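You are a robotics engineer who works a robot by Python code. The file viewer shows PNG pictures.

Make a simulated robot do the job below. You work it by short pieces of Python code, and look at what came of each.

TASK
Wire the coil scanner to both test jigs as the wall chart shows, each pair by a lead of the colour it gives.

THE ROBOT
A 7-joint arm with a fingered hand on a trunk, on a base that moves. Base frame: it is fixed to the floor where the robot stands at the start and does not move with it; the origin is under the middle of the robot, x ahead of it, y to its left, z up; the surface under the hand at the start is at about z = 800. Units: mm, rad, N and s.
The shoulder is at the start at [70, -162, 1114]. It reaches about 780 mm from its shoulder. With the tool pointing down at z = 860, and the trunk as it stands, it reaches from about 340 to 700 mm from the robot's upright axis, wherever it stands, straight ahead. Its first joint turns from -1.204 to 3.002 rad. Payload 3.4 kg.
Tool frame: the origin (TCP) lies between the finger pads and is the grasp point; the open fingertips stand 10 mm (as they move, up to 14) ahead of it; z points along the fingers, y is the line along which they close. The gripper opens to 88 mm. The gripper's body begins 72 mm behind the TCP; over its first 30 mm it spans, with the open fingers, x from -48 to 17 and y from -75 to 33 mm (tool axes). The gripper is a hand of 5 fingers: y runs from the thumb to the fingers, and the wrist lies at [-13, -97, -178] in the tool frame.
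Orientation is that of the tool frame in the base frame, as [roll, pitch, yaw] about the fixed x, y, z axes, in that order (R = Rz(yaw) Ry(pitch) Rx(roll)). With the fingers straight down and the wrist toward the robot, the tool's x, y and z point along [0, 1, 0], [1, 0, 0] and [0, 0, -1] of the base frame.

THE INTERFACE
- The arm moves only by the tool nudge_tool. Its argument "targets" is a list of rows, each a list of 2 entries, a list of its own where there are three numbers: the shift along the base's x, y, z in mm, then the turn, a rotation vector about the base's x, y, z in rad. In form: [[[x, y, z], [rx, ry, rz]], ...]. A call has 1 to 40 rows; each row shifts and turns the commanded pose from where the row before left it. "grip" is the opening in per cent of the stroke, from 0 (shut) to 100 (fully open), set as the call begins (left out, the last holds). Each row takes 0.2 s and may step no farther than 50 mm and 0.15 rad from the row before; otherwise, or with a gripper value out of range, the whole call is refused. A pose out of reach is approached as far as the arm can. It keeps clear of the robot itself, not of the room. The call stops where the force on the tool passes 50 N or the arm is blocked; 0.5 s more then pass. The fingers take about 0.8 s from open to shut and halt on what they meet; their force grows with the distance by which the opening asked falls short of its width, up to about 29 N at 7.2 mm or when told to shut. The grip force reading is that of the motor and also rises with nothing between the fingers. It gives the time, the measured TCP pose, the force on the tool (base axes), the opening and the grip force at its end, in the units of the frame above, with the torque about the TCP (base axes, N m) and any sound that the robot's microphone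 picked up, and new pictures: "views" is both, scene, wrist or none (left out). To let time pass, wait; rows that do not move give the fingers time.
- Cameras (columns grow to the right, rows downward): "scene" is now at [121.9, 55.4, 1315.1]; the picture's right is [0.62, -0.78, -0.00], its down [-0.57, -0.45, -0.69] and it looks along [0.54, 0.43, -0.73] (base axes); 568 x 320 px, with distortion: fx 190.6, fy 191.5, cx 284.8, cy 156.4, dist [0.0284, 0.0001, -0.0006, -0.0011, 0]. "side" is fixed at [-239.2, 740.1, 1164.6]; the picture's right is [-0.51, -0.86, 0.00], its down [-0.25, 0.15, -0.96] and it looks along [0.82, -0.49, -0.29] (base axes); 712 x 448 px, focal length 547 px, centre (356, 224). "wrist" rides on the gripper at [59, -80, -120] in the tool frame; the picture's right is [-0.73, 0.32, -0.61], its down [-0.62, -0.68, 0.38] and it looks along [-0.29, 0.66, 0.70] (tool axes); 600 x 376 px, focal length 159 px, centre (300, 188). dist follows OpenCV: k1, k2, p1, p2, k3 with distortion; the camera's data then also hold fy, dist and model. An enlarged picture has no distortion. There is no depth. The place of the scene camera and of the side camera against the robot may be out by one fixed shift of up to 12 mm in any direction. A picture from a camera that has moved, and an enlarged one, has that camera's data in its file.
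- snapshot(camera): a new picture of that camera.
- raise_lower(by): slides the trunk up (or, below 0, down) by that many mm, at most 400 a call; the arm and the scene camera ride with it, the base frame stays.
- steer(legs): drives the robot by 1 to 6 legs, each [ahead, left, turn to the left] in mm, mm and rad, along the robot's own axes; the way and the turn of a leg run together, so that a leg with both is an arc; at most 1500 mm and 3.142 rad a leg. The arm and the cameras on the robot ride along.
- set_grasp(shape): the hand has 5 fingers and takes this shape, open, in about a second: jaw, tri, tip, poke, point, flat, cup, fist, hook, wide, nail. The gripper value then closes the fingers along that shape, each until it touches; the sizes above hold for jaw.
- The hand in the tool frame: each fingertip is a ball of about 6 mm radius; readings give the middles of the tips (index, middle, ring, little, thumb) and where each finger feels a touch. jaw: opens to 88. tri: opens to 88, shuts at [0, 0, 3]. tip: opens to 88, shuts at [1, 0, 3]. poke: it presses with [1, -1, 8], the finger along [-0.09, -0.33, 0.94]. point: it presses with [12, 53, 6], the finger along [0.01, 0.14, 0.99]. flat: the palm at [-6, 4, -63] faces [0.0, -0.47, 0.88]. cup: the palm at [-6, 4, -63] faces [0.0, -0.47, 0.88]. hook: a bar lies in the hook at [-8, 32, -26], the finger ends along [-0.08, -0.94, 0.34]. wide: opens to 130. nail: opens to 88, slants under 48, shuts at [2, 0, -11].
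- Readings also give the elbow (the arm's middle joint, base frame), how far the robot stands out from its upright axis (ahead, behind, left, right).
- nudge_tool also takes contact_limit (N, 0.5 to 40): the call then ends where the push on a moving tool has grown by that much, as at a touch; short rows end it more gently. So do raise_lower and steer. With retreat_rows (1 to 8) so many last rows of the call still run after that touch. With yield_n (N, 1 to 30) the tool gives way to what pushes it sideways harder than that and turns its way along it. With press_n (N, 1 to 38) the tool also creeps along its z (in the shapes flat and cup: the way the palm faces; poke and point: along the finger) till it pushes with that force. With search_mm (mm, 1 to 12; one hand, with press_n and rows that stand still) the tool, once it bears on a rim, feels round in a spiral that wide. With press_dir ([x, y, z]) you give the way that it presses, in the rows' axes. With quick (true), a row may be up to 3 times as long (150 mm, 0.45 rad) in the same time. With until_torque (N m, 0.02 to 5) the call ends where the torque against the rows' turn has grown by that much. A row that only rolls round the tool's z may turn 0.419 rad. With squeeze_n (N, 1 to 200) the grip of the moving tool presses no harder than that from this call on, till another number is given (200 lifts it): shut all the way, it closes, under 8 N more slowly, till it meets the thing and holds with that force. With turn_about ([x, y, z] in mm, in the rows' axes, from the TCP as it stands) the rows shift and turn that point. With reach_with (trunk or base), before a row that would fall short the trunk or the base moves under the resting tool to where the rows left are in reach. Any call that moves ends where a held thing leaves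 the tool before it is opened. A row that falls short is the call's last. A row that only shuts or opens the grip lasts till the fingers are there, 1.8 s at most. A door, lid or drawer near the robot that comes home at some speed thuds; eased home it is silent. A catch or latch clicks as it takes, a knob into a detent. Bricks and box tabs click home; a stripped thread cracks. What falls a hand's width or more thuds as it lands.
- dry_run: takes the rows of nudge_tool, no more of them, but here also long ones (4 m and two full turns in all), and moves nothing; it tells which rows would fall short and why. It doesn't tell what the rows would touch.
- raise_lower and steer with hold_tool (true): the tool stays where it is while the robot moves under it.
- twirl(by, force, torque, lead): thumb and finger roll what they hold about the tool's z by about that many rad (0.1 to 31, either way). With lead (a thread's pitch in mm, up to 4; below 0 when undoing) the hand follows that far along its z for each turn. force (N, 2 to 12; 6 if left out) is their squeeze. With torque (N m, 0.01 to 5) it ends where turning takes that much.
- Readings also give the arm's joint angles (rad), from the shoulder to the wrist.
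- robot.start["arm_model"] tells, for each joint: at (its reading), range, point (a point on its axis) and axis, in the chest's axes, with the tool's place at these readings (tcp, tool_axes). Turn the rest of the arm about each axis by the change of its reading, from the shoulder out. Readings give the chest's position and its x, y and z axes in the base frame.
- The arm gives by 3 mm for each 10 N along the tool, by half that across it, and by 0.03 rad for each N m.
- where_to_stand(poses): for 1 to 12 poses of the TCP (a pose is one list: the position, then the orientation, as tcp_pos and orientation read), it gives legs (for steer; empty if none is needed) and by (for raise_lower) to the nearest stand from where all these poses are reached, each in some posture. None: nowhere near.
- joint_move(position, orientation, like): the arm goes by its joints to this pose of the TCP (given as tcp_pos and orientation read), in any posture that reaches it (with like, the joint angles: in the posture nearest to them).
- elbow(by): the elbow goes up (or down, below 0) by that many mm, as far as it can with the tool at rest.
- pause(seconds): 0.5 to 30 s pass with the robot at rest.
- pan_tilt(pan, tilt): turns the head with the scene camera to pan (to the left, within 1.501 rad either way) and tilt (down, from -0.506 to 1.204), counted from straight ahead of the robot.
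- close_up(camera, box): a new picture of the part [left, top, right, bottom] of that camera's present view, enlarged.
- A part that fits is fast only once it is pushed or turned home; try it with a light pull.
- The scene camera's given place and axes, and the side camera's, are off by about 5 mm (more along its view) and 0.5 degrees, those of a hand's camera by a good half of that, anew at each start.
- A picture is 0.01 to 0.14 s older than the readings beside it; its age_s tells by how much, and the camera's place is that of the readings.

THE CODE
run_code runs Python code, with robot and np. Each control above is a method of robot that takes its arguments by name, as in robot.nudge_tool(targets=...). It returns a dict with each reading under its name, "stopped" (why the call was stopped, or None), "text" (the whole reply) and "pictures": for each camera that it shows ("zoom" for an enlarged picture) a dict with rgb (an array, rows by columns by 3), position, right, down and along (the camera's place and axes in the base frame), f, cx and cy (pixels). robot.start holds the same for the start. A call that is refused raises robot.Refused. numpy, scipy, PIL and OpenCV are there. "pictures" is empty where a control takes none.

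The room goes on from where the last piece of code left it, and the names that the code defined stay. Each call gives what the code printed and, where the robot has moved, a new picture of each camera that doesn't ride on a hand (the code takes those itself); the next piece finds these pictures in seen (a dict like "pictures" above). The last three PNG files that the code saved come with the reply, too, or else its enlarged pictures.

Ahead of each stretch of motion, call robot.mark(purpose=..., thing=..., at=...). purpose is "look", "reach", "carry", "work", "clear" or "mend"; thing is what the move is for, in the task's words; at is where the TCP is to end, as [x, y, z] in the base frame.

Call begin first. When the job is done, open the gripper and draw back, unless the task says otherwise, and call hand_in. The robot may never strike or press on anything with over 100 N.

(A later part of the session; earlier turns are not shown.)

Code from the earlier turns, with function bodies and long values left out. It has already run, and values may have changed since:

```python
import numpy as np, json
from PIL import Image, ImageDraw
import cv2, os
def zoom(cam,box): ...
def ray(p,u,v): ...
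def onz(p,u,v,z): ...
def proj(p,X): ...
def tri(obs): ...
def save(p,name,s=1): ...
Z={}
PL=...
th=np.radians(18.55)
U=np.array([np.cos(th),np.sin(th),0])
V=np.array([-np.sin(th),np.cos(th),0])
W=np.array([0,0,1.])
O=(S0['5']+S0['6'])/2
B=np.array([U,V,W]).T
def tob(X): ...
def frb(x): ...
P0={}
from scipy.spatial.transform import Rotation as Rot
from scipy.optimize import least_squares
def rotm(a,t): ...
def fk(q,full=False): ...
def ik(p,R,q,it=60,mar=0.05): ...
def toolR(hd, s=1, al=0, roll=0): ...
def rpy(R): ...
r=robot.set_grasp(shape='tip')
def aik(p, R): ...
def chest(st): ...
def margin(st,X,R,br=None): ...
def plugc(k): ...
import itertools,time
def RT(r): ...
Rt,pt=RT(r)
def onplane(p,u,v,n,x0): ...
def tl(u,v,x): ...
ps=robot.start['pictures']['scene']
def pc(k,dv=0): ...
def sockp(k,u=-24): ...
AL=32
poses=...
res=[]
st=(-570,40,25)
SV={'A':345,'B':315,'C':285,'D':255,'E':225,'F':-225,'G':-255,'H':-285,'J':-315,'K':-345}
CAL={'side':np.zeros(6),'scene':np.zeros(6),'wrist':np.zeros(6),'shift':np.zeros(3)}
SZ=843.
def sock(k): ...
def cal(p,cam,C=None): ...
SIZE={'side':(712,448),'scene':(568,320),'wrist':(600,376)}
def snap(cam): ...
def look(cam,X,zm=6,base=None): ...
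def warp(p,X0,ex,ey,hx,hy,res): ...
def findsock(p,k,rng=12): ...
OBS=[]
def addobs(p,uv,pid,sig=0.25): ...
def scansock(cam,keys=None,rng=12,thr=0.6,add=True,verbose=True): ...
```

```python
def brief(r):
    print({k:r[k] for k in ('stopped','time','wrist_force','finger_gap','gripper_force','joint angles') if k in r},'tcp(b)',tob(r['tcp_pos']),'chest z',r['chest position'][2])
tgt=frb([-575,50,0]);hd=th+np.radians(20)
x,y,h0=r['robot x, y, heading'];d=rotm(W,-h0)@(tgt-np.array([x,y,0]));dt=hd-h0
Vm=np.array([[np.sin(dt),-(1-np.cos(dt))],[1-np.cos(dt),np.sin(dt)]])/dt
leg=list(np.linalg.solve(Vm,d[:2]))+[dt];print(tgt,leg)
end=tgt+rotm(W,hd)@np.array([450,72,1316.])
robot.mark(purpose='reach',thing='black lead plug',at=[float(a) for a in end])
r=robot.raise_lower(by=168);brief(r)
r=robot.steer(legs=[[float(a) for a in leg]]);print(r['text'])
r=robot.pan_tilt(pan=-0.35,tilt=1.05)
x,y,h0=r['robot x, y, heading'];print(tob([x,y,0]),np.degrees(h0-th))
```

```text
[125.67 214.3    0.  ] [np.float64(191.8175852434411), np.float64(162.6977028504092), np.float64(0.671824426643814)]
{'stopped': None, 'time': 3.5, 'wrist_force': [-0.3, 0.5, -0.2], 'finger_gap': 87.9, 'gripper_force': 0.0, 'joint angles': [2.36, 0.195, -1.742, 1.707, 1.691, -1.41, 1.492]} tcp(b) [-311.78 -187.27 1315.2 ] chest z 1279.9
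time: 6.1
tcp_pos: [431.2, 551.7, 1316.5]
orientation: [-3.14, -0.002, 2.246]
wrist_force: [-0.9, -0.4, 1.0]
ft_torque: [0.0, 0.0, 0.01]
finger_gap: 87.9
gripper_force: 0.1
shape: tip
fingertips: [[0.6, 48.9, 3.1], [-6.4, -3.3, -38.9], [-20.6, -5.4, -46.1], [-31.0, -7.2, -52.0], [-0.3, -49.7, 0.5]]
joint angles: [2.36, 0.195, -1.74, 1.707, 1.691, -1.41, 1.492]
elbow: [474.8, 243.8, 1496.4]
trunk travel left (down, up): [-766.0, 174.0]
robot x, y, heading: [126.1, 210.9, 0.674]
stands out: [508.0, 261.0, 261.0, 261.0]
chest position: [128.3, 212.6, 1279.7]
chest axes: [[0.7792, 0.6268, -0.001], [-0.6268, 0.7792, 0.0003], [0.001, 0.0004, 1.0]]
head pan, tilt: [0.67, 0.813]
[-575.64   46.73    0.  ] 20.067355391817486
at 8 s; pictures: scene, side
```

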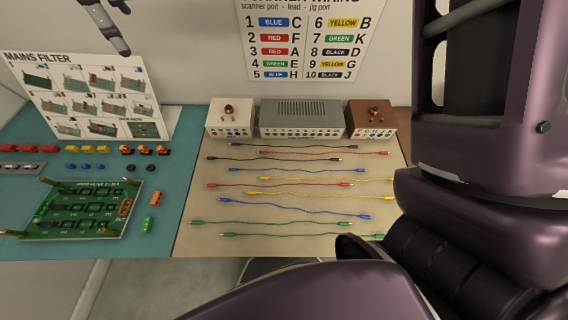

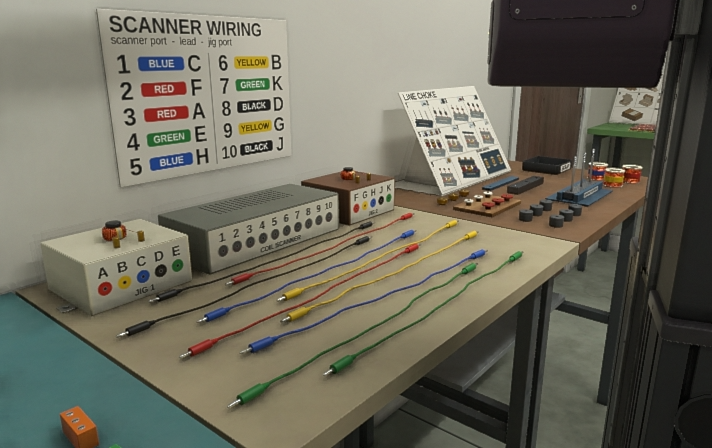

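```python
for c in ('scene','wrist'): scansock(c,rng=14)
BP=np.array([O[0],O[1],835.,th])
def ba(verbose=True):
    global O,U,V,B,th,SZ,BP
    cams=np.array([o[0] for o in OBS]);pos=np.array([o[1]['position'] for o in OBS])
    Rm=Rot.from_matrix(np.array([np.array([o[1]['right'],o[1]['down'],o[1]['along']]).T for o in OBS])).as_matrix()
    xy=np.array([o[2] for o in OBS]);sig=np.array([o[4] for o in OBS])
    iss=np.array([isinstance(o[3],str) for o in OBS]);sv=np.array([SV[o[3]] if isinstance(o[3],str) else 0 for o in OBS],float)
    fx=np.array([np.zeros(3) if isinstance(o[3],str) else o[3] for o in OBS])
    def res(x,split=False):
        X=np.where(iss[:,None],np.c_[x[21]-np.sin(x[24])*sv,x[22]+np.cos(x[24])*sv,np.full(len(sv),x[23])],fx)
        out=np.zeros((len(OBS),2))
        for i,c in enumerate(('side','scene','wrist')):
            m=cams==c;d=x[6*i:6*i+6]
            P=pos[m]+Rm[m]@d[:3]+(x[18:21] if c!='wrist' else 0)
            Y=np.einsum('nji,nj->ni',Rm[m]@Rot.from_rotvec(d[3:]).as_matrix(),X[m]-P)
            out[m]=(Y[:,:2]/Y[:,2:]-xy[m])*Y[:,2:]
        if split: return out
        pr=np.r_[x[0:3]/5,x[3:6]/0.009,x[6:9]/5,x[9:12]/0.009,x[12:15]/3,x[15:18]/0.005,x[18:21]/7]
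        return np.r_[(out/sig[:,None]).ravel()*0.5,pr]
    x0=np.r_[CAL['side'],CAL['scene'],CAL['wrist'],CAL['shift'],BP]
    s=least_squares(res,x0,x_scale='jac',loss='soft_l1',f_scale=2);x=s.x
    CAL.update(side=x[:6],scene=x[6:12],wrist=x[12:18],shift=x[18:21]);BP=x[21:25]
    O=np.array([BP[0],BP[1],0]);SZ=BP[2];th=BP[3]
    U=np.array([np.cos(th),np.sin(th),0]);V=np.array([-np.sin(th),np.cos(th),0]);B=np.array([U,V,W]).T
    e=res(x,True);sd=np.sqrt(np.diag(np.linalg.inv(s.jac.T@s.jac)))
    if verbose:
        for c in ('side','scene','wrist'): print(c,CAL[c][:3],np.degrees(CAL[c][3:]),'rms',np.sqrt((e[cams==c]**2).mean()).round(2),(cams==c).sum())
        print('shift',CAL['shift'],'bench',BP[:3],np.degrees(th),'sd',sd[21:24],np.degrees(sd[24]))
    return e
e=ba()
def recal(p): 
    q=dict(p.get('raw',p));q['rgb']=p['rgb'];return q
ZC={k:cal(recal(Z[k]),'scene' if k[0]=='l' else 'side') for k in ('l1','l2','m1','m2')}
def replugs():
    for k,(L,R) in PL.items():
        for side,(a,b),q in (('L',('l1','m1'),L),('R',('l2','m2'),R)):
            A_=cal(recal(Z[a]),'scene');B_=cal(recal(Z[b]),'side')
            tip,e1=tri([(A_,q[0][0]/2,q[0][1]/2),(B_,q[2][0]/2,q[2][1]/2)])
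            tail,e2=tri([(A_,q[1][0]/2,q[1][1]/2),(B_,q[3][0]/2,q[3][1]/2)])
            P0[k+side]=(tip,tail);d=tob(tip)-tob(tail)
            print(k,side,tob(tip),tob(tail),e1[0],e2[0],'len %.1f ang %.1f'%(np.linalg.norm(d),np.degrees(np.arctan2(d[1],d[0]))))
replugs()
```

```text
scene A(0.98,10.4: -2.6 7.3) B(0.97,10.4: -2.3 7.0) C(0.98,10.4: -2.1 6.6) D(0.99,10.4: -1.8 6.3) E(0.98,10.4: -1.5 5.8) F(0.98,10.4: 2.4 -0.2) G(0.98,10.4: 2.6 -0.6) H(0.98,10.4: 2.7 -1.2) J(0.99,10.4: 2.8 -1.7) K(0.98,10.4: 3.1 -2.0) 1(0.98,10.4: -0.6 4.4) 2(0.98,10.4: -0.3 4.3) 3(0.98,10.4: -0.1 3.5) 4(0.98,10.4: 0.2 3.5) 5(0.98,10.4: 0.5 3.0) 6(0.98,10.4: 0.8 2.7) 7(0.98,10.4: 1.0 2.2) 8(0.98,10.4: 1.1 1.6) 9(0.98,10.4: 1.5 1.4) 10(0.98,10.4: 1.7 1.1)
wrist A(0.96,10.4: -5.2 8.0) B(0.96,10.4: -4.7 8.4) C(0.97,10.4: -3.9 8.9) D(0.97,10.4: -3.2 9.5) E(0.96,10.4: -2.5 9.9) 1(0.97,10.4: 0.0 11.4) 5(0.88,10.4: 3.2 13.5) 6(0.97,10.4: 5.1 13.9)
side [0.78 0.45 1.05] [-0.21  0.15  0.09] rms 0.01 20
scene [0.25 0.08 0.65] [-0.27  0.42 -0.6 ] rms 0.07 40
wrist [-0.67  1.11 -1.22] [0.13 0.03 0.26] rms 0.12 26
shift [ 4.51  3.52 -0.04] bench [694.31 349.29 838.3 ] 18.775261305691952 sd [0.65 2.45 2.93] 0.14998975362212763
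k1 L [-28.14 295.66 807.44] [-28.79 239.39 808.02] 0.7 0.4 len 56.3 ang 89.3
k1 R [ -37.86 -244.31  808.7 ] [ -36.38 -189.9   808.23] 0.3 0.1 len 54.4 ang -91.6
r1 L [-64.85 182.97 808.46] [-65.56 125.91 809.49] 0.4 0.2 len 57.1 ang 89.3
r1 R [ -65.96 -358.36  808.98] [ -65.2  -303.67  808.29] 0.6 0.4 len 54.7 ang -90.8
k2 L [-94.78 381.2  808.4 ] [-94.26 324.22 808.15] 0.6 0.0 len 57.0 ang 90.5
k2 R [ -96.96 -159.89  809.45] [ -96.34 -104.87  808.62] 0.6 0.5 len 55.0 ang -90.6
b1 L [-141.93  289.07  808.68] [-142.32  232.06  809.72] 0.6 0.1 len 57.0 ang 89.6
b1 R [-142.78 -252.03  809.4 ] [-141.98 -197.33  808.83] 0.6 0.3 len 54.7 ang -90.8
y1 L [-175.28  171.03  809.  ] [-176.83  114.32  809.82] 0.5 0.0 len 56.7 ang 88.4
y1 R [-176.97 -369.3   809.76] [-175.91 -315.44  809.11] 0.0 0.4 len 53.9 ang -91.1
r2 L [-205.24  357.45  808.84] [-204.93  300.45  809.36] 0.6 0.1 len 57.0 ang 90.3
r2 R [-199.7  -183.73  810.37] [-199.44 -128.51  809.21] 0.3 0.4 len 55.2 ang -90.3
y2 L [-230.55  214.02  808.95] [-233.26  156.86  810.16] 0.7 0.1 len 57.2 ang 87.3
y2 R [-248.57 -326.52  810.22] [-245.96 -272.28  809.35] 0.4 0.6 len 54.3 ang -92.8
b2 L [-254.35  302.93  808.74] [-260.97  245.96  809.48] 0.9 0.5 len 57.4 ang 83.4
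b2 R [-316.81 -234.15  810.29] [-310.26 -179.7   809.8 ] 0.0 0.8 len 54.9 ang -96.9
g1 L [-332.18  381.12  808.87] [-332.71  324.18  810.  ] 1.0 0.1 len 57.0 ang 89.5
g1 R [-335.76 -160.17  810.22] [-335.52 -104.03  810.99] 0.1 0.5 len 56.1 ang -90.2
g2 L [-368.43  272.35  809.41] [-370.16  215.47  811.42] 0.7 0.0 len 56.9 ang 88.3
g2 R [-372.08 -268.4   810.67] [-371.28 -213.66  809.74] 0.2 0.7 len 54.8 ang -90.8
at 8 s; pictures: 136_zoom.png, 137_zoom.png, 138_zoom.png
```

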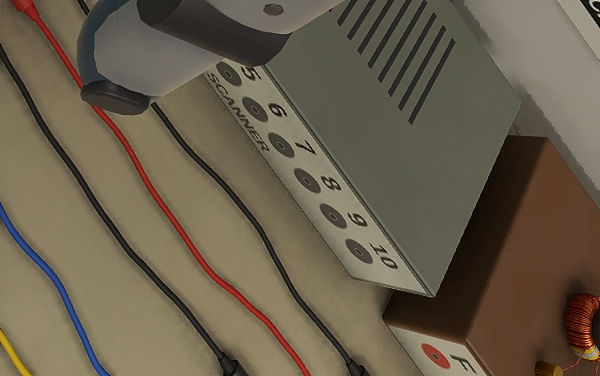

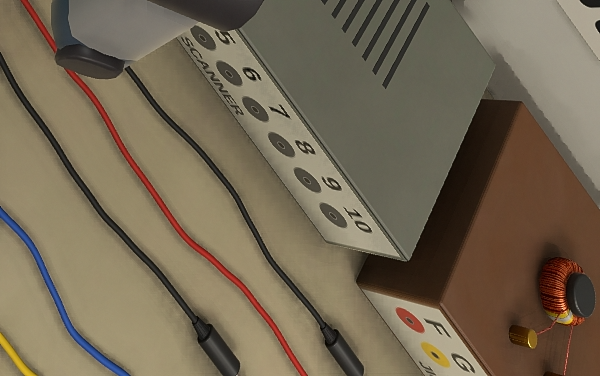

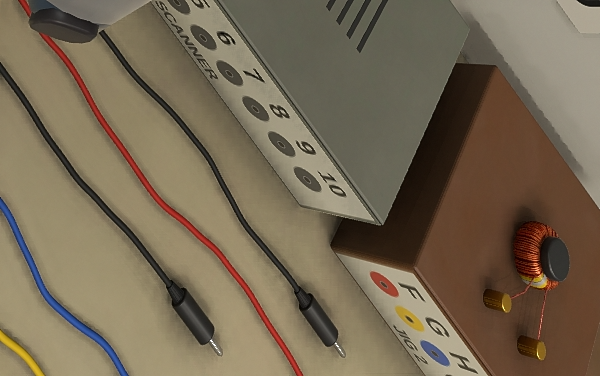

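```python
LM={};ZP=-28.5
def addlm(p,cam,uv,name,sig=0.8):
    p=cal(recal(p),cam);OBS.append((cam,p['raw'],np.array([(uv[0]-p['cx'])/p['f'],(uv[1]-p['cy'])/p['f']]),('lm',name),sig))
for k,(L,R) in PL.items():
    for side,(a,b),q in (('L',('l1','m1'),L),('R',('l2','m2'),R)):
        addlm(Z[a],'scene',np.array(q[0])/2,k+side);addlm(Z[b],'side',np.array(q[2])/2,k+side);LM[k+side]=P0[k+side][0][:2].copy()
for n,im,uv in [('k1L','e',(48,326)),('r1L','e',(471,605)),('k1R','f',(679,468)),('k2R','f',(467,497)),('r1R','f',(872,604)),('b1R','f',(648,667)),('r2R','f',(451,739)),('y1R','g',(942,140)),('y2R','g',(836,275)),('b2R','g',(571,413)),('g1R','g',(317,442)),('g2R','g',(626,605))]:
    addlm(Z[im],'wrist',np.array(uv)/2,n)
p=cal(recal(Z['b']),'side')
addobs(p,np.array([316,420])/1.5,pt+Rt@np.array([0.1,48.8,2.0]),0.6);addobs(p,np.array([604,423])/1.5,pt+Rt@np.array([-0.3,-49.7,0.5]),0.8)
def ba(verbose=True):
    global O,U,V,B,th,SZ,BP,ZP
    cams=np.array([o[0] for o in OBS]);pos=np.array([o[1]['position'] for o in OBS])
    Rm=Rot.from_matrix(np.array([np.array([o[1]['right'],o[1]['down'],o[1]['along']]).T for o in OBS])).as_matrix()
    xy=np.array([o[2] for o in OBS]);sig=np.array([o[4] for o in OBS]);names=list(LM)
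    iss=np.array([isinstance(o[3],str) for o in OBS]);sv=np.array([SV[o[3]] if isinstance(o[3],str) else 0 for o in OBS],float)
    il=np.array([isinstance(o[3],tuple) for o in OBS]);li=np.array([names.index(o[3][1]) if isinstance(o[3],tuple) else 0 for o in OBS])
    fx=np.array([o[3] if isinstance(o[3],np.ndarray) else np.zeros(3) for o in OBS])
    # each wrist view gets a small pose error of its own
    keys=[tuple(np.round(o[1]['position'],1)) if o[0]=='wrist' else None for o in OBS];uk=sorted(set(k for k in keys if k))
    vi=np.array([uk.index(k) if k else 0 for k in keys]);nl=2*len(names)
    def res(x,split=False):
        X=np.where(iss[:,None],np.c_[x[21]-np.sin(x[24])*sv,x[22]+np.cos(x[24])*sv,np.full(len(sv),x[23])],fx)
        X=np.where(il[:,None],np.c_[x[26:26+nl].reshape(-1,2)[li],np.full(len(sv),x[23]+x[25])],X)
        vw=x[26+nl:].reshape(-1,6);out=np.zeros((len(OBS),2))
        for i,c in enumerate(('side','scene','wrist')):
            m=cams==c;d=x[6*i:6*i+6]
            P=pos[m]+Rm[m]@d[:3]+(x[18:21] if c!='wrist' else vw[vi[m],:3])
            Y=np.einsum('nji,nj->ni',Rm[m]@Rot.from_rotvec(d[3:]).as_matrix(),X[m]-P)
            if c=='wrist': Y=Y+np.cross(vw[vi[m],3:],Y)
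            out[m]=(Y[:,:2]/Y[:,2:]-xy[m])*Y[:,2:]
        if split: return out
        pr=np.r_[x[0:3]/5,x[3:6]/0.009,x[6:9]/5,x[9:12]/0.009,x[12:15]/3,x[15:18]/0.005,x[18:21]/7,(vw/np.array([.3,.3,.3,.0012,.0012,.0012])).ravel()]
        return np.r_[(out/sig[:,None]).ravel(),pr]
    x0=np.r_[CAL['side'],CAL['scene'],CAL['wrist'],CAL['shift'],BP,ZP,np.array([LM[n] for n in names]).ravel(),np.zeros(6*len(uk))]
    s=least_squares(res,x0,x_scale='jac',loss='soft_l1',f_scale=2,max_nfev=30);x=s.x
    CAL.update(side=x[:6],scene=x[6:12],wrist=x[12:18],shift=x[18:21]);BP=x[21:25];ZP=x[25]
    for i,n in enumerate(names): LM[n]=x[26+2*i:28+2*i]
    O=np.array([BP[0],BP[1],0]);SZ=BP[2];th=BP[3]
    U=np.array([np.cos(th),np.sin(th),0]);V=np.array([-np.sin(th),np.cos(th),0]);B=np.array([U,V,W]).T
    e=res(x,True);sd=np.sqrt(np.diag(np.linalg.inv(s.jac.T@s.jac)))
    if verbose:
        for c in ('side','scene','wrist'): print(c,CAL[c][:3],np.degrees(CAL[c][3:]),'rms',np.sqrt((e[(cams==c)&iss]**2).mean()).round(2),np.sqrt((e[(cams==c)&il]**2).mean()).round(2),(cams==c).sum())
        print('shift',CAL['shift'],'bench',BP[:3],round(np.degrees(th),3),'ZP %.2f'%ZP,'sd',sd[21:24],np.degrees(sd[24]).round(3),'view err',np.abs(x[26+nl:].reshape(-1,6)).max(0)*[1,1,1,1000,1000,1000])
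    return e
e=ba();print(e[np.array([isinstance(o[3],np.ndarray) for o in OBS])])
replugs()
def grid(im,hx,hy,res,step=5,c=(0,255,255)):
    im=im.copy();h,w=im.shape[:2]
    for x in np.arange(-(hx//step)*step,hx+.1,step):
        i=int(round((x+hx)/res));cv2.line(im,(i,0),(i,12 if x%10 else 20),c,1);cv2.line(im,(i,h-1),(i,h-12),c,1)
    for y in np.arange(-(hy//step)*step,hy+.1,step):
        j=int(round((y+hy)/res));cv2.line(im,(0,j),(12 if y%10 else 20,j),c,1);cv2.line(im,(w-1,j),(w-12,j),c,1)
    return im
ims=[]
for k in ('g1L','y1L','k1L','y2R'):
    t,l=P0[k];c=(t+l)/2;c[2]=SZ+ZP;d=(t-l);d[2]=0;d/=np.linalg.norm(d)
    ims.append(grid(warp(look('scene',c),c,d,np.cross(d,W),40,12,0.08),40,12,0.08))
save(np.vstack(ims),'a.png')
```

```text
side [0.63 3.36 1.97] [-0.02  0.17  0.32] rms 0.04 0.36 42
scene [ 0.38 -1.51 -0.19] [-0.32  0.46 -0.53] rms 0.07 0.41 60
wrist [-1.34  4.06  0.06] [0.1  0.1  0.33] rms 0.1 0.23 38
shift [ 3.64  1.72 -3.22] bench [694.07 346.75 836.22] 18.693 ZP -29.88 sd [1.28 1.38 0.75] 0.102 view err [0.03 0.02 0.11 0.12 0.61 0.43]
[[-0.1   0.68]
 [ 0.24 -1.01]]
k1 L [-28.16 295.7  805.34] [-28.77 239.44 805.89] 0.7 0.3 len 56.3 ang 89.4
k1 R [ -37.55 -244.4   806.37] [ -36.11 -189.95  805.93] 0.3 0.1 len 54.5 ang -91.5
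r1 L [-64.74 183.06 806.19] [-65.4  126.   807.19] 0.3 0.3 len 57.1 ang 89.3
r1 R [ -65.5  -358.63  806.48] [ -64.79 -303.87  805.82] 0.6 0.4 len 54.8 ang -90.7
k2 L [-94.79 381.28 806.16] [-94.22 324.33 805.87] 0.4 0.2 len 57.0 ang 90.6
k2 R [ -96.54 -159.98  806.88] [ -95.97 -104.9   806.09] 0.7 0.4 len 55.1 ang -90.6
b1 L [-141.83  289.26  806.24] [-142.17  232.26  807.23] 0.4 0.3 len 57.0 ang 89.7
b1 R [-142.16 -252.32  806.54] [-141.42 -197.52  806.02] 0.8 0.1 len 54.8 ang -90.8
y1 L [-175.04  171.27  806.35] [-176.52  114.53  807.11] 0.2 0.3 len 56.8 ang 88.5
y1 R [-176.17 -369.95  806.63] [-175.16 -315.94  806.04] 0.2 0.2 len 54.0 ang -91.1
r2 L [-205.19  357.73  806.28] [-204.81  300.76  806.74] 0.2 0.3 len 57.0 ang 90.4
r2 R [-199.03 -183.97  807.27] [-198.83 -128.61  806.17] 0.5 0.2 len 55.4 ang -90.2
y2 L [-230.32  214.37  806.16] [-232.96  157.19  807.28] 0.3 0.5 len 57.3 ang 87.4
y2 R [-247.64 -327.29  806.68] [-245.11 -272.84  805.89] 0.6 0.4 len 54.5 ang -92.7
b2 L [-254.24  303.34  805.99] [-260.78  246.39  806.63] 0.5 0.1 len 57.3 ang 83.4
b2 R [-315.92 -234.73  806.45] [-309.45 -180.04  806.09] 0.3 0.5 len 55.1 ang -96.7
g1 L [-332.2   381.7   806.05] [-332.64  324.8   807.07] 0.4 0.4 len 56.9 ang 89.6
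g1 R [-334.96 -160.46  806.38] [-334.8  -104.11  807.26] 0.4 0.2 len 56.4 ang -90.2
g2 L [-368.29  273.09  806.28] [-369.93  216.19  808.16] 0.2 0.5 len 57.0 ang 88.4
g2 R [-371.12 -269.28  806.41] [-370.41 -214.24  805.59] 0.4 0.4 len 55.1 ang -90.7
at 8 s; pictures: a.png
```

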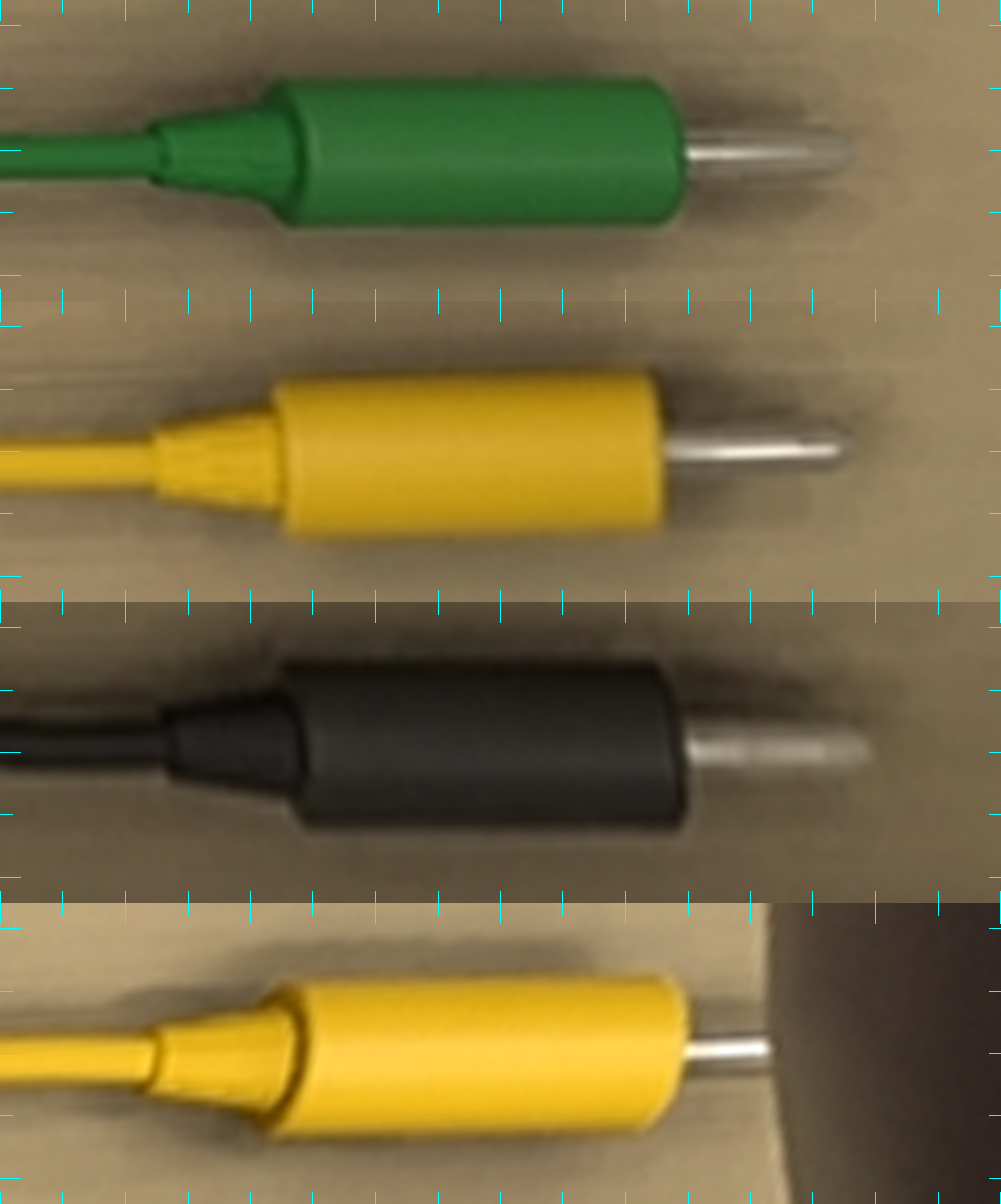

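```python
from scipy.spatial.transform import Slerp
ST={'r':r}
def now(): return ST['r']
def fl(x): return [float(a) for a in x]
def path(keys,start=None,step=42,astep=0.13,rad=60,ease=True):
    """keys: list of (pos,R) TCP key poses; corners are rounded"""
    R_,p_=start if start else RT(now())
    Ps=[p_]+[np.array(k[0],float) for k in keys];Rs=[R_]+[k[1] for k in keys]
    L=[max(np.linalg.norm(Ps[i+1]-Ps[i])/step,Rot.from_matrix(Rs[i+1]@Rs[i].T).magnitude()/astep,1e-3) for i in range(len(keys))]
    T=np.r_[0,np.cumsum(L)];tt=np.linspace(0,T[-1],600)
    Pd=np.array([np.interp(tt,T,np.array(Ps)[:,i]) for i in range(3)]).T
    q=Slerp(T,Rot.from_matrix(np.array(Rs)))(tt).as_quat()
    for i in range(1,len(q)):
        if q[i]@q[i-1]<0:q[i]*=-1
    if len(keys)>1:
        w=int(min(1.0,0.6*min(L))/T[-1]*600)
        if w>1:
            def sm(A):
                E=np.vstack([2*A[0]-A[w:0:-1],A,2*A[-1]-A[-2:-w-2:-1]]);k=np.bartlett(2*w+1);k/=k.sum()
                return np.array([np.convolve(E[:,i],k,'valid') for i in range(A.shape[1])]).T
            Pd=sm(Pd);q=sm(q)
    Rd=Rot.from_quat(q)
    ds=np.maximum(np.linalg.norm(np.diff(Pd,axis=0),axis=1)/step,(Rd[1:]*Rd[:-1].inv()).magnitude()/astep)+1e-9
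    s=np.r_[0,np.cumsum(ds)];n=int(np.ceil(s[-1]))
    if ease and s[-1]>0.6:
        n=int(np.ceil(s[-1]+1.0));wts=np.ones(n)
        wts[0]=0.6;wts[-1]=0.4
    else: wts=np.ones(n)
    f=np.r_[0,np.cumsum(wts)]/wts.sum()*s[-1];ti=np.interp(f,s,tt)
    Pk=np.array([np.interp(ti,tt,Pd[:,i]) for i in range(3)]).T;Rk=Slerp(tt,Rd)(np.clip(ti,0,tt[-1]))
    return [[fl(Pk[i+1]-Pk[i]),fl((Rk[i+1]*Rk[i].inv()).as_rotvec())] for i in range(n)]
def nudge(rows,**kw):
    r=robot.nudge_tool(targets=rows,**kw);ST['r']=r;return r
def go(keys,step=42,astep=0.13,ease=True,show=True,**kw):
    rows=path(keys,step=step,astep=astep,ease=ease);r=nudge(rows,**kw)
    R_,p_=RT(r)
    if show: print('go',len(rows),'rows; err',(p_-keys[-1][0])@B,np.degrees(Rot.from_matrix(R_@keys[-1][1].T).as_rotvec()@B),'F',np.array(r['wrist_force'])@B,'gap',r['finger_gap'],r['gripper_force'],'q',np.array(r['joint angles']),'cz',r['chest position'][2],'stop',r['stopped'])
    return r
def dry(keys,**kw): return robot.dry_run(targets=path(keys,**kw))['text']
PP=np.array([0,0,4.])
def at(X,R,pp=None): return (np.asarray(X,float)-R@(PP if pp is None else pp),R)
def grasp_pt(k):
    t,l=P0[k];d=t-l;d[2]=0;d/=np.linalg.norm(d);c=(t+l)/2;c[2]=SZ-30
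    return c-d*8,np.degrees(np.arctan2(d@V,d@U))
G,hd=grasp_pt('k1L');print(tob(G),hd)
AL=32
R1=toolR(hd,1,AL,-7)
keys=[at(G-U*50+W*150,R1),at(G-U*14+W*45,R1)]
print(dry(keys))
k2=keys+[at(G-U*6,R1),at(G-U*30+W*35,R1),at(sock('D')-U*42,toolR(0,1,AL,35))]
print(dry(k2))
```

```text
[-28.55 259.57 806.22] 89.38172999308824
every row is in reach
fingertips at the last pose, as now bent (base frame): [[616.0, 593.0, 859.0], [572.0, 549.0, 884.0], [574.0, 533.0, 882.0], [577.0, 522.0, 882.0], [523.0, 562.0, 848.0]]
would fall short: row 27 (row 27: joint 6, 7 at its end (1 is at the shoulder); short by 1.0 mm and 0.122 rad; another posture of the arm reaches the last pose; with reach_with the robot looks for a place from which the rows are in reach)
fingertips at the last pose, as now bent (base frame): [[583.0, 535.0, 810.0], [548.0, 549.0, 865.0], [533.0, 547.0, 865.0], [521.0, 545.0, 866.0], [556.0, 611.0, 867.0]]
at 8 s; pictures: scene, side
```

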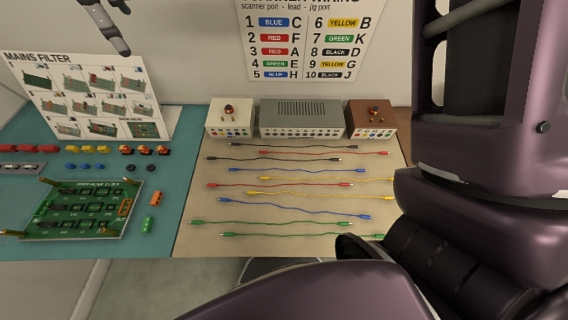

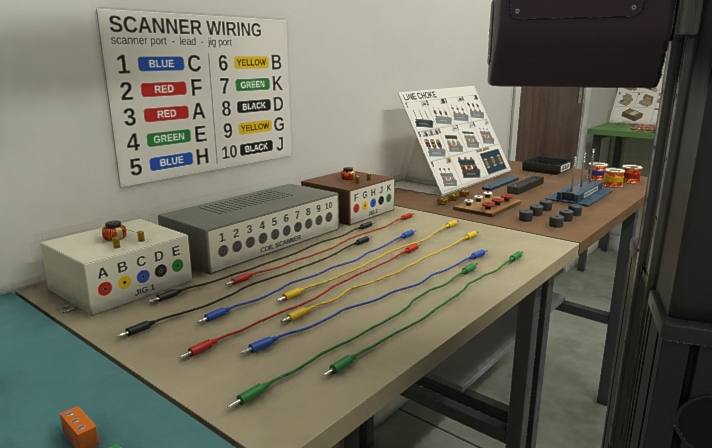

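```python
for al in (32,38):
  R1=toolR(hd,1,al,-7)
  for ro in (40,48,56,64):
    k2=[at(G-U*50+W*150,R1),at(G-U*14+W*45,R1),at(G-U*6,R1),at(G-U*30+W*35,R1),at(sock('D')-U*42,toolR(0,1,al,ro)),at(sock('D')-U*15,toolR(0,1,al,ro))]
    print(al,ro,dry(k2).split('\n')[0][:150])
```

```text
32 40 every row is in reach
32 48 every row is in reach
32 56 every row is in reach
32 64 every row is in reach
38 40 every row is in reach
38 48 every row is in reach
38 56 every row is in reach
38 64 every row is in reach
at 8 s; pictures: scene, side
```

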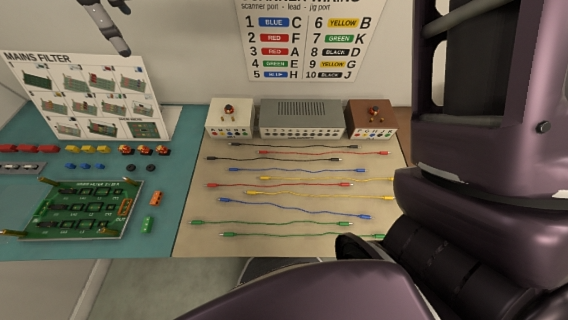

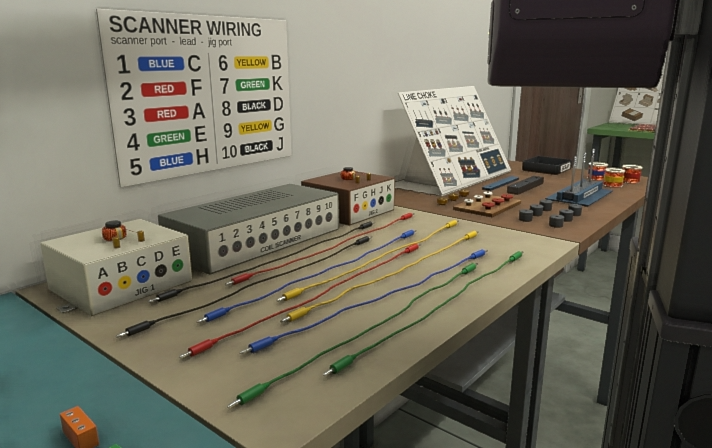

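```python
R1=toolR(hd,1,AL,-7)
robot.mark(purpose='reach',thing='black lead, plug for jig port D',at=fl(at(G-U*6,R1)[0]))
r=go([at(G-U*50+W*150,R1),at(G-U*14+W*40,R1)],grip=34)
print(r['text'])
scansock('wrist',['A','B','C','D','E','1','2','3'])
Z['w']=snap('wrist');Z['a']=look('side',G+W*40,3.5);Z['c']=look('wrist',G+W*15,3)
for k in 'wac': save(Z[k],k+'.png',1.6)
```

```text
go 13 rows; err [2.14 1.44 1.21] [-0.1  -0.14  0.07] F [ 1.01 -0.13  0.6 ] gap 28.9 0.0 q [ 1.12  0.34 -1.97  1.35 -0.01 -0.82  2.55] cz 1279.9 stop None
time: 11.4
tcp_pos: [572.4, 578.9, 850.8]
orientation: [2.995, -0.552, 1.965]
wrist_force: [1.0, 0.2, 0.6]
ft_torque: [0.01, -0.02, 0.01]
finger_gap: 28.9
gripper_force: 0.0
shape: tip
fingertips: [[0.0, 20.9, 2.7], [-6.4, -3.3, -38.9], [-20.6, -5.4, -46.1], [-31.0, -7.2, -52.0], [-0.2, -20.8, 2.8]]
joint angles: [1.117, 0.335, -1.972, 1.349, -0.005, -0.824, 2.552]
elbow: [540.1, 236.4, 1138.1]
joints allow a turn about the tool's z of: [1.92, -0.698]
trunk travel left (down, up): [-766.0, 174.0]
robot x, y, heading: [126.1, 211.0, 0.674]
stands out: [611.0, 261.0, 261.0, 315.0]
chest position: [128.9, 211.6, 1279.9]
chest axes: [[0.7792, 0.6268, -0.001], [-0.6268, 0.7792, 0.0011], [0.0015, -0.0003, 1.0]]
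head pan, tilt: [-0.353, 1.051]
wrist A(0.97,10.7: 1.1 -1.9) B(0.99,10.7: 0.7 -2.0) C(0.95,10.7: 0.4 -2.1)
at 11 s; pictures: scene, side, w.png, a.png, c.png
```

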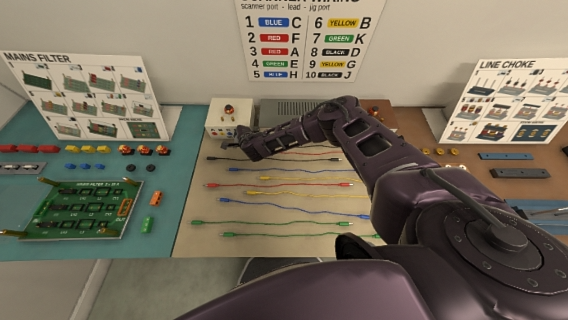

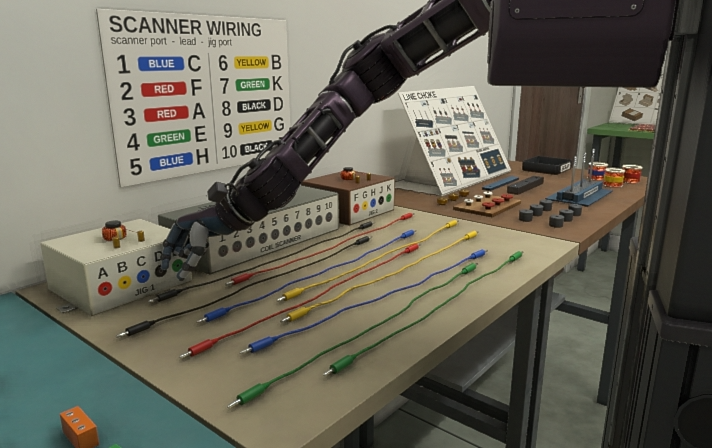

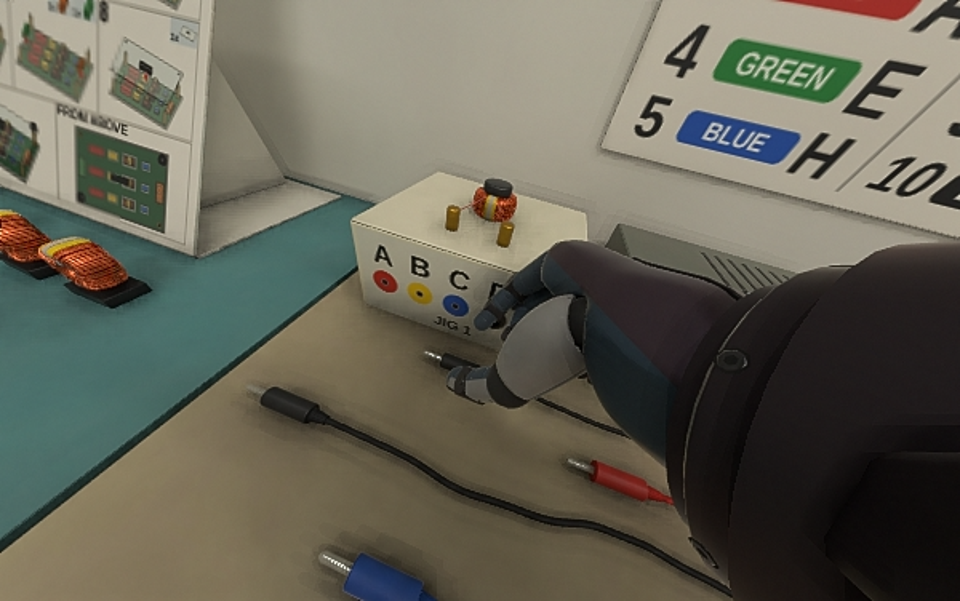

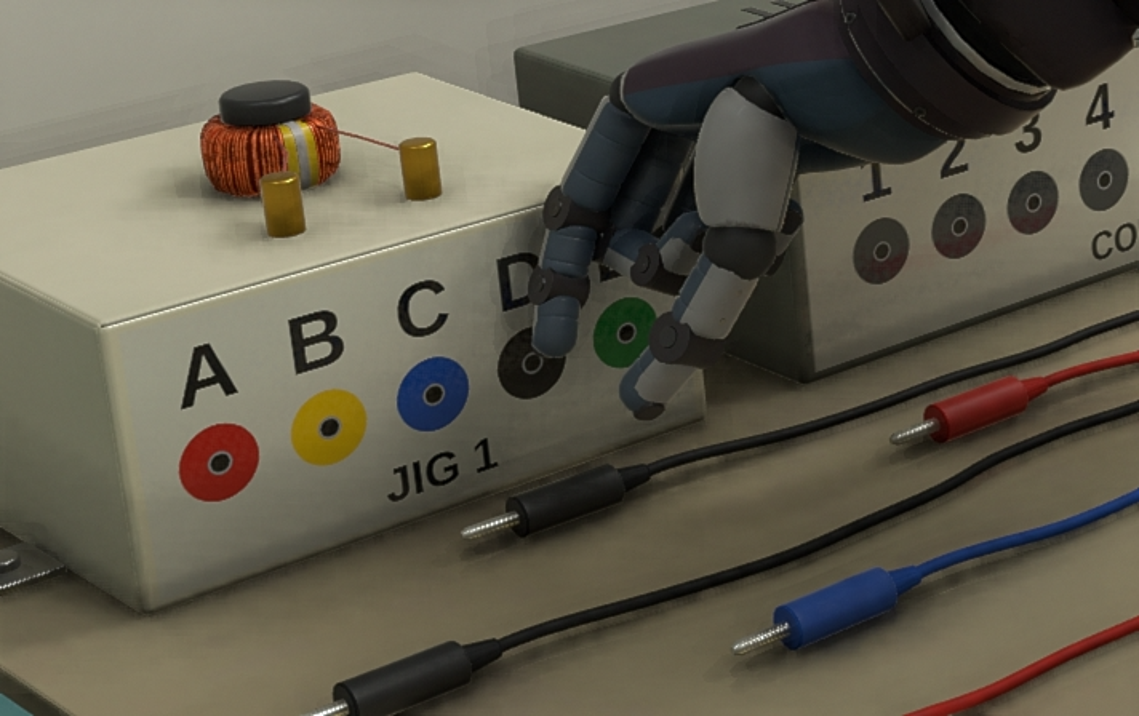

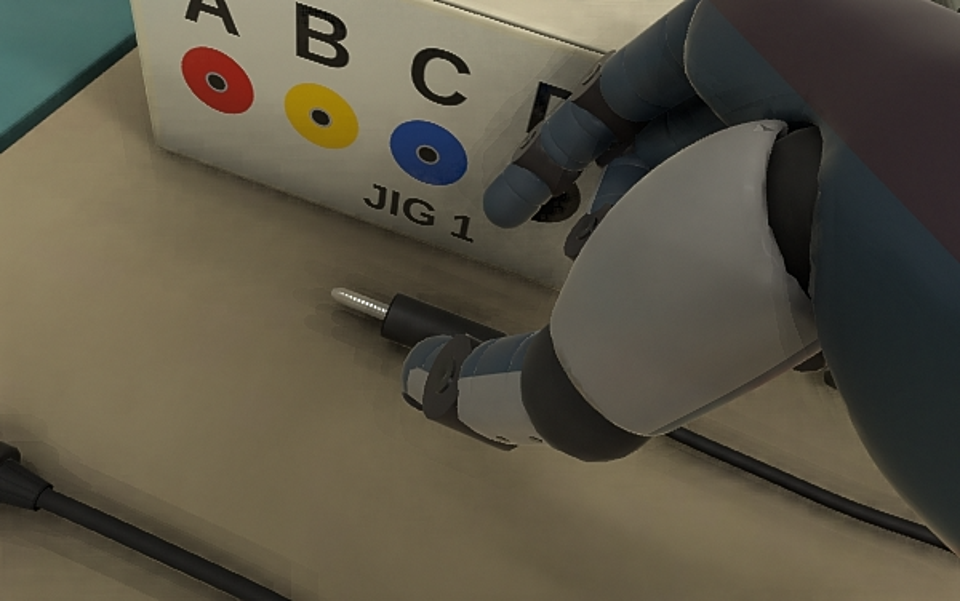

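```python
Rt,pt=RT(now());ft=np.array(now()['fingertips'])
addobs(Z['a'],np.array([555.5,335.5])/1.6,pt+Rt@ft[0],0.4)
addobs(Z['c'],np.array([511,201.5])/1.6,pt+Rt@ft[0],0.4)
addlm(Z['c'],'wrist',np.array([331,292])/1.6,'k1L',0.4);addlm(Z['a'],'side',np.array([460,535])/1.6,'k1L',0.4)
addlm(Z['a'],'side',np.array([891,439])/1.6,'r1L',0.4);addlm(Z['a'],'side',np.array([733,649])/1.6,'b1L',0.4)
e=ba();print(e[np.array([isinstance(o[3],np.ndarray) for o in OBS])],e[-4:])
def rc(p): return cal(recal(p),p['cam'])
def circ(im,p,X,rad,s,col=(0,255,255)):
    d=X-p['position'];n=np.linalg.norm(d);d/=n;a=np.cross(d,[0.1,0.2,1]);a/=np.linalg.norm(a);b=np.cross(d,a)
    t=np.linspace(0,2*np.pi,40);uv=proj(p,X+rad*(np.outer(np.cos(t),a)+np.outer(np.sin(t),b)))*s-0.5
    cv2.polylines(im,[(uv*16).astype(np.int32)],True,col,1,cv2.LINE_AA,4)
def drawplug(im,p,tip,d,s,col=(255,0,255)):
    a=np.cross(d,tip-p['position']);a/=np.linalg.norm(a);b=np.cross(d,a);t=np.linspace(0,2*np.pi,40)
    def pl(X): cv2.polylines(im,[((proj(p,np.array(X))*s-0.5)*16).astype(np.int32)],False,col,1,cv2.LINE_AA,4)
    for l,rr in ((16,6),(46,6),(56,2.6)): pl(tip-d*l+rr*(np.outer(np.cos(t),a)+np.outer(np.sin(t),b)))
    for sg in (1,-1):
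        pl([tip-d*16+sg*6*a,tip-d*46+sg*6*a]);pl([tip,tip-d*1+sg*1.2*a,tip-d*3+sg*2*a,tip-d*16+sg*2*a])
def up(p,s): return cv2.resize(p['rgb'],None,fx=s,fy=s,interpolation=cv2.INTER_CUBIC)
import io,contextlib
with contextlib.redirect_stdout(io.StringIO()): replugs()
G,hd=grasp_pt('k1L');print(tob(G),hd,tob(np.r_[LM['k1L'],0]))
def dirv(hd): return U*np.cos(np.radians(hd))+V*np.sin(np.radians(hd))
for k in 'ac':
    p=rc(Z[k]);im=up(p,2)
    for i in (0,4): circ(im,p,pt+Rt@ft[i],6,2)
    drawplug(im,p,G+dirv(hd)*36,dirv(hd),2);save(im,k+'.png')
```

```text
side [2.59 4.04 1.44] [0.01 0.07 0.35] rms 0.04 0.4 46
scene [ 0.74 -0.99 -0.23] [-0.3   0.43 -0.57] rms 0.07 0.45 60
wrist [-1.42  1.95 -0.14] [0.09 0.05 0.26] rms 0.11 0.29 43
shift [ 3.92  3.15 -2.71] bench [694.19 348.3  836.68] 18.747 ZP -29.89 sd [0.56 0.34 0.37] 0.066 view err [0.22 0.17 0.21 0.52 0.38 0.31]
[[ 0.66  1.  ]
 [ 0.83 -0.78]
 [-0.43 -0.03]
 [ 0.09 -0.3 ]] [[ 0.2  -0.11]
 [ 0.48  0.46]
 [-0.13  0.46]
 [-0.04  0.25]]
[-28.53 259.59 806.68] 89.36466909882657 [-28.77 296.82   0.  ]
at 11 s; pictures: a.png, c.png
```

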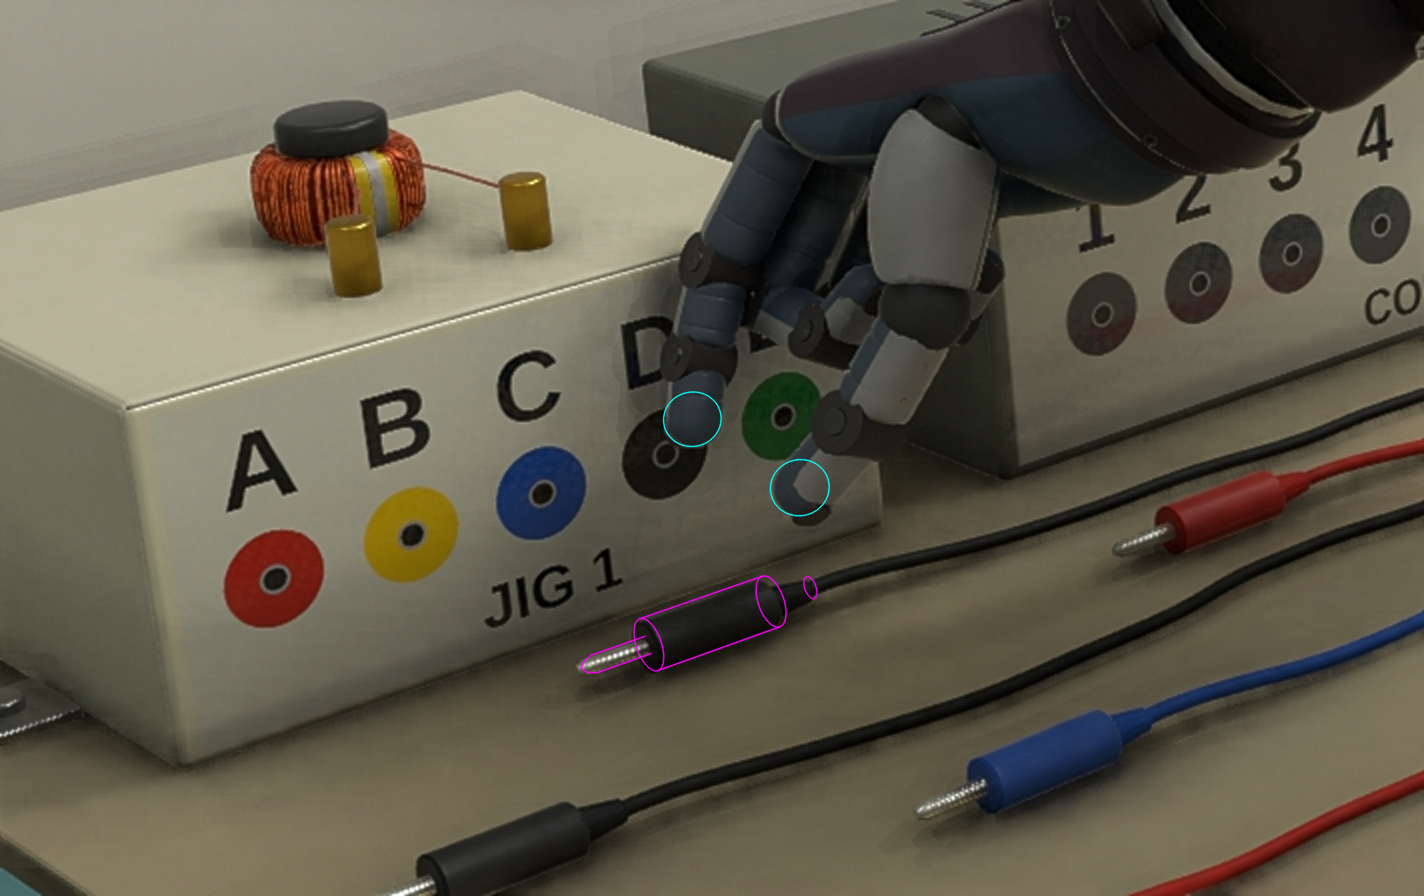

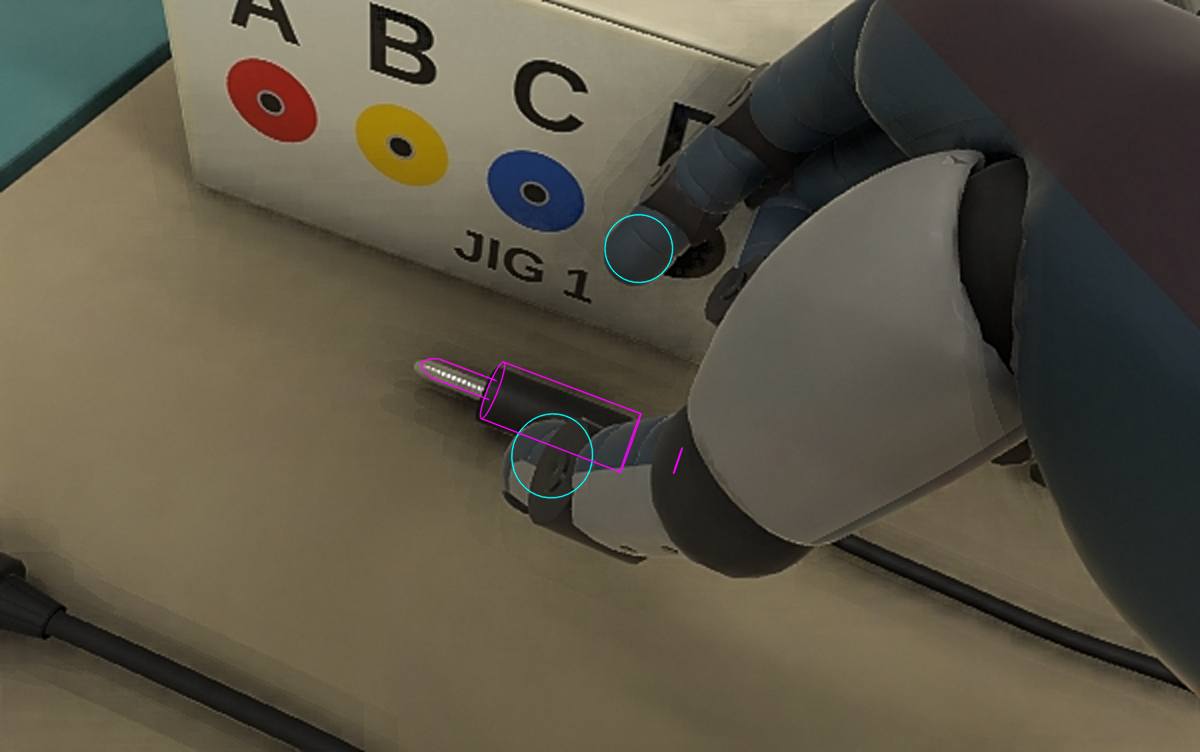

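```python
p=rc(Z['a'])
def tl(u,v,x): return Rt.T@(onplane(p,u/2,v/2,Rt[:,0],pt+Rt[:,0]*x)-pt)
for n,(u,v,x) in dict(itip=(694,419,0),iDIP=(676,357,8),iPIP=(696,259,11),iMCP=(775,110,12),mDIP=(806,329,0),tIP=(836,421,8),tMCP=(925,312,3),nail=(812,520,0)).items(): print(n,tl(u,v,x))
p=rc(Z['c'])
print(tri([(rc(Z['a']),676/2,357/2),(p,660/2,183/2)]),tri([(rc(Z['a']),696/2,259/2),(p,741/2,94/2)]))
for a,b in [((676,357),(660,183)),((696,259),(741,94)),((836,421),(556,473)),((806,329),(735,283))]:
    X,e=tri([(rc(Z['a']),a[0]/2,a[1]/2),(p,b[0]/2,b[1]/2)]);print(Rt.T@(X-pt),e,tob(X))
```

```text
itip [-0.   20.46  2.47]
iDIP [ 8.   25.15 -8.62]
iPIP [ 11.    29.94 -29.74]
iMCP [ 12.    26.79 -66.73]
mDIP [ -0.    -0.13 -26.95]
tIP [  8.   -31.55 -14.89]
tMCP [  3.   -35.97 -43.28]
nail [ -0.   -29.03   7.14]
(array([595.46, 587.84, 864.6 ]), [0.4, 0.4]) (array([601.15, 580.52, 884.69]), [0.1, 0.1])
[ 6.72 26.22 -8.32] [0.4, 0.4] [-16.51 258.56 864.6 ]
[  9.64  31.82 -29.53] [0.1, 0.1] [-13.47 249.79 884.69]
[  7.2  -31.11 -14.81] [0.3, 0.3] [-74.14 256.13 863.18]
[ -2.18   2.64 -26.58] [0.1, 0.1] [-41.43 241.61 872.38]
at 11 s; pictures: none, as the robot has not moved
```

```python
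PP=np.array([0,0,3.])
Ra=toolR(hd,1,AL,-10);Rb=toolR(hd,1,AL,0)
r=go([at(G-U*6.5+W*22,Ra),at(G-U*6.5+W*9,Ra),at(G-U*11.5+W*3.5,Rb),at(G-U*11.5-W*1,Rb)],step=4,astep=0.06,ease=False,contact_limit=2.5)
print(r['text'])
def tips(r=None):
    r=r or now();R_,p_=RT(r);ft=np.array(r['fingertips']);return p_+R_@ft[0],p_+R_@ft[4]
print([tob(x) for x in tips()])
Z['a']=look('side',G,6);Z['c']=look('wrist',G,4)
for k in 'ac': save(Z[k],k+'.png',1.6)
```

```text
go 13 rows; err [-1.74 -0.31  4.48] [ 0.37 -0.61 -0.09] F [-0.76  0.57  0.4 ] gap 29.2 0.2 q [ 1.04  0.29 -1.94  1.17  0.07 -0.65  2.52] cz 1279.7 stop stopped in row 13: the force on the tool changed by as much as was asked; the commanded pose now lies on the row's line, as far along as the tool got
time: 14.6
tcp_pos: [571.8, 578.9, 812.7]
orientation: [3.129, -0.565, 1.892]
wrist_force: [-0.9, 0.3, 0.4]
ft_torque: [-0.01, 0.01, -0.01]
finger_gap: 29.2
gripper_force: 0.2
shape: tip
fingertips: [[0.0, 20.9, 2.7], [-6.4, -3.3, -38.9], [-20.6, -5.4, -46.1], [-31.0, -7.2, -52.0], [-0.2, -20.8, 2.8]]
joint angles: [1.045, 0.293, -1.936, 1.173, 0.066, -0.648, 2.515]
elbow: [522.3, 240.7, 1118.6]
joints allow a turn about the tool's z of: [1.396, -0.524]
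trunk travel left (down, up): [-766.0, 174.0]
robot x, y, heading: [126.1, 211.0, 0.674]
stands out: [613.0, 261.0, 261.0, 302.0]
chest position: [128.9, 211.7, 1279.7]
chest axes: [[0.7791, 0.6268, -0.001], [-0.6268, 0.7791, 0.0011], [0.0015, -0.0002, 1.0]]
head pan, tilt: [-0.353, 1.051]
stopped in row 13: the force on the tool changed by as much as was asked; the commanded pose now lies on the row's line, as far along as the tool got
[array([-20.85, 258.88, 810.64]), array([-62.54, 259.29, 810.01])]
at 15 s; pictures: scene, side, a.png, c.png
```

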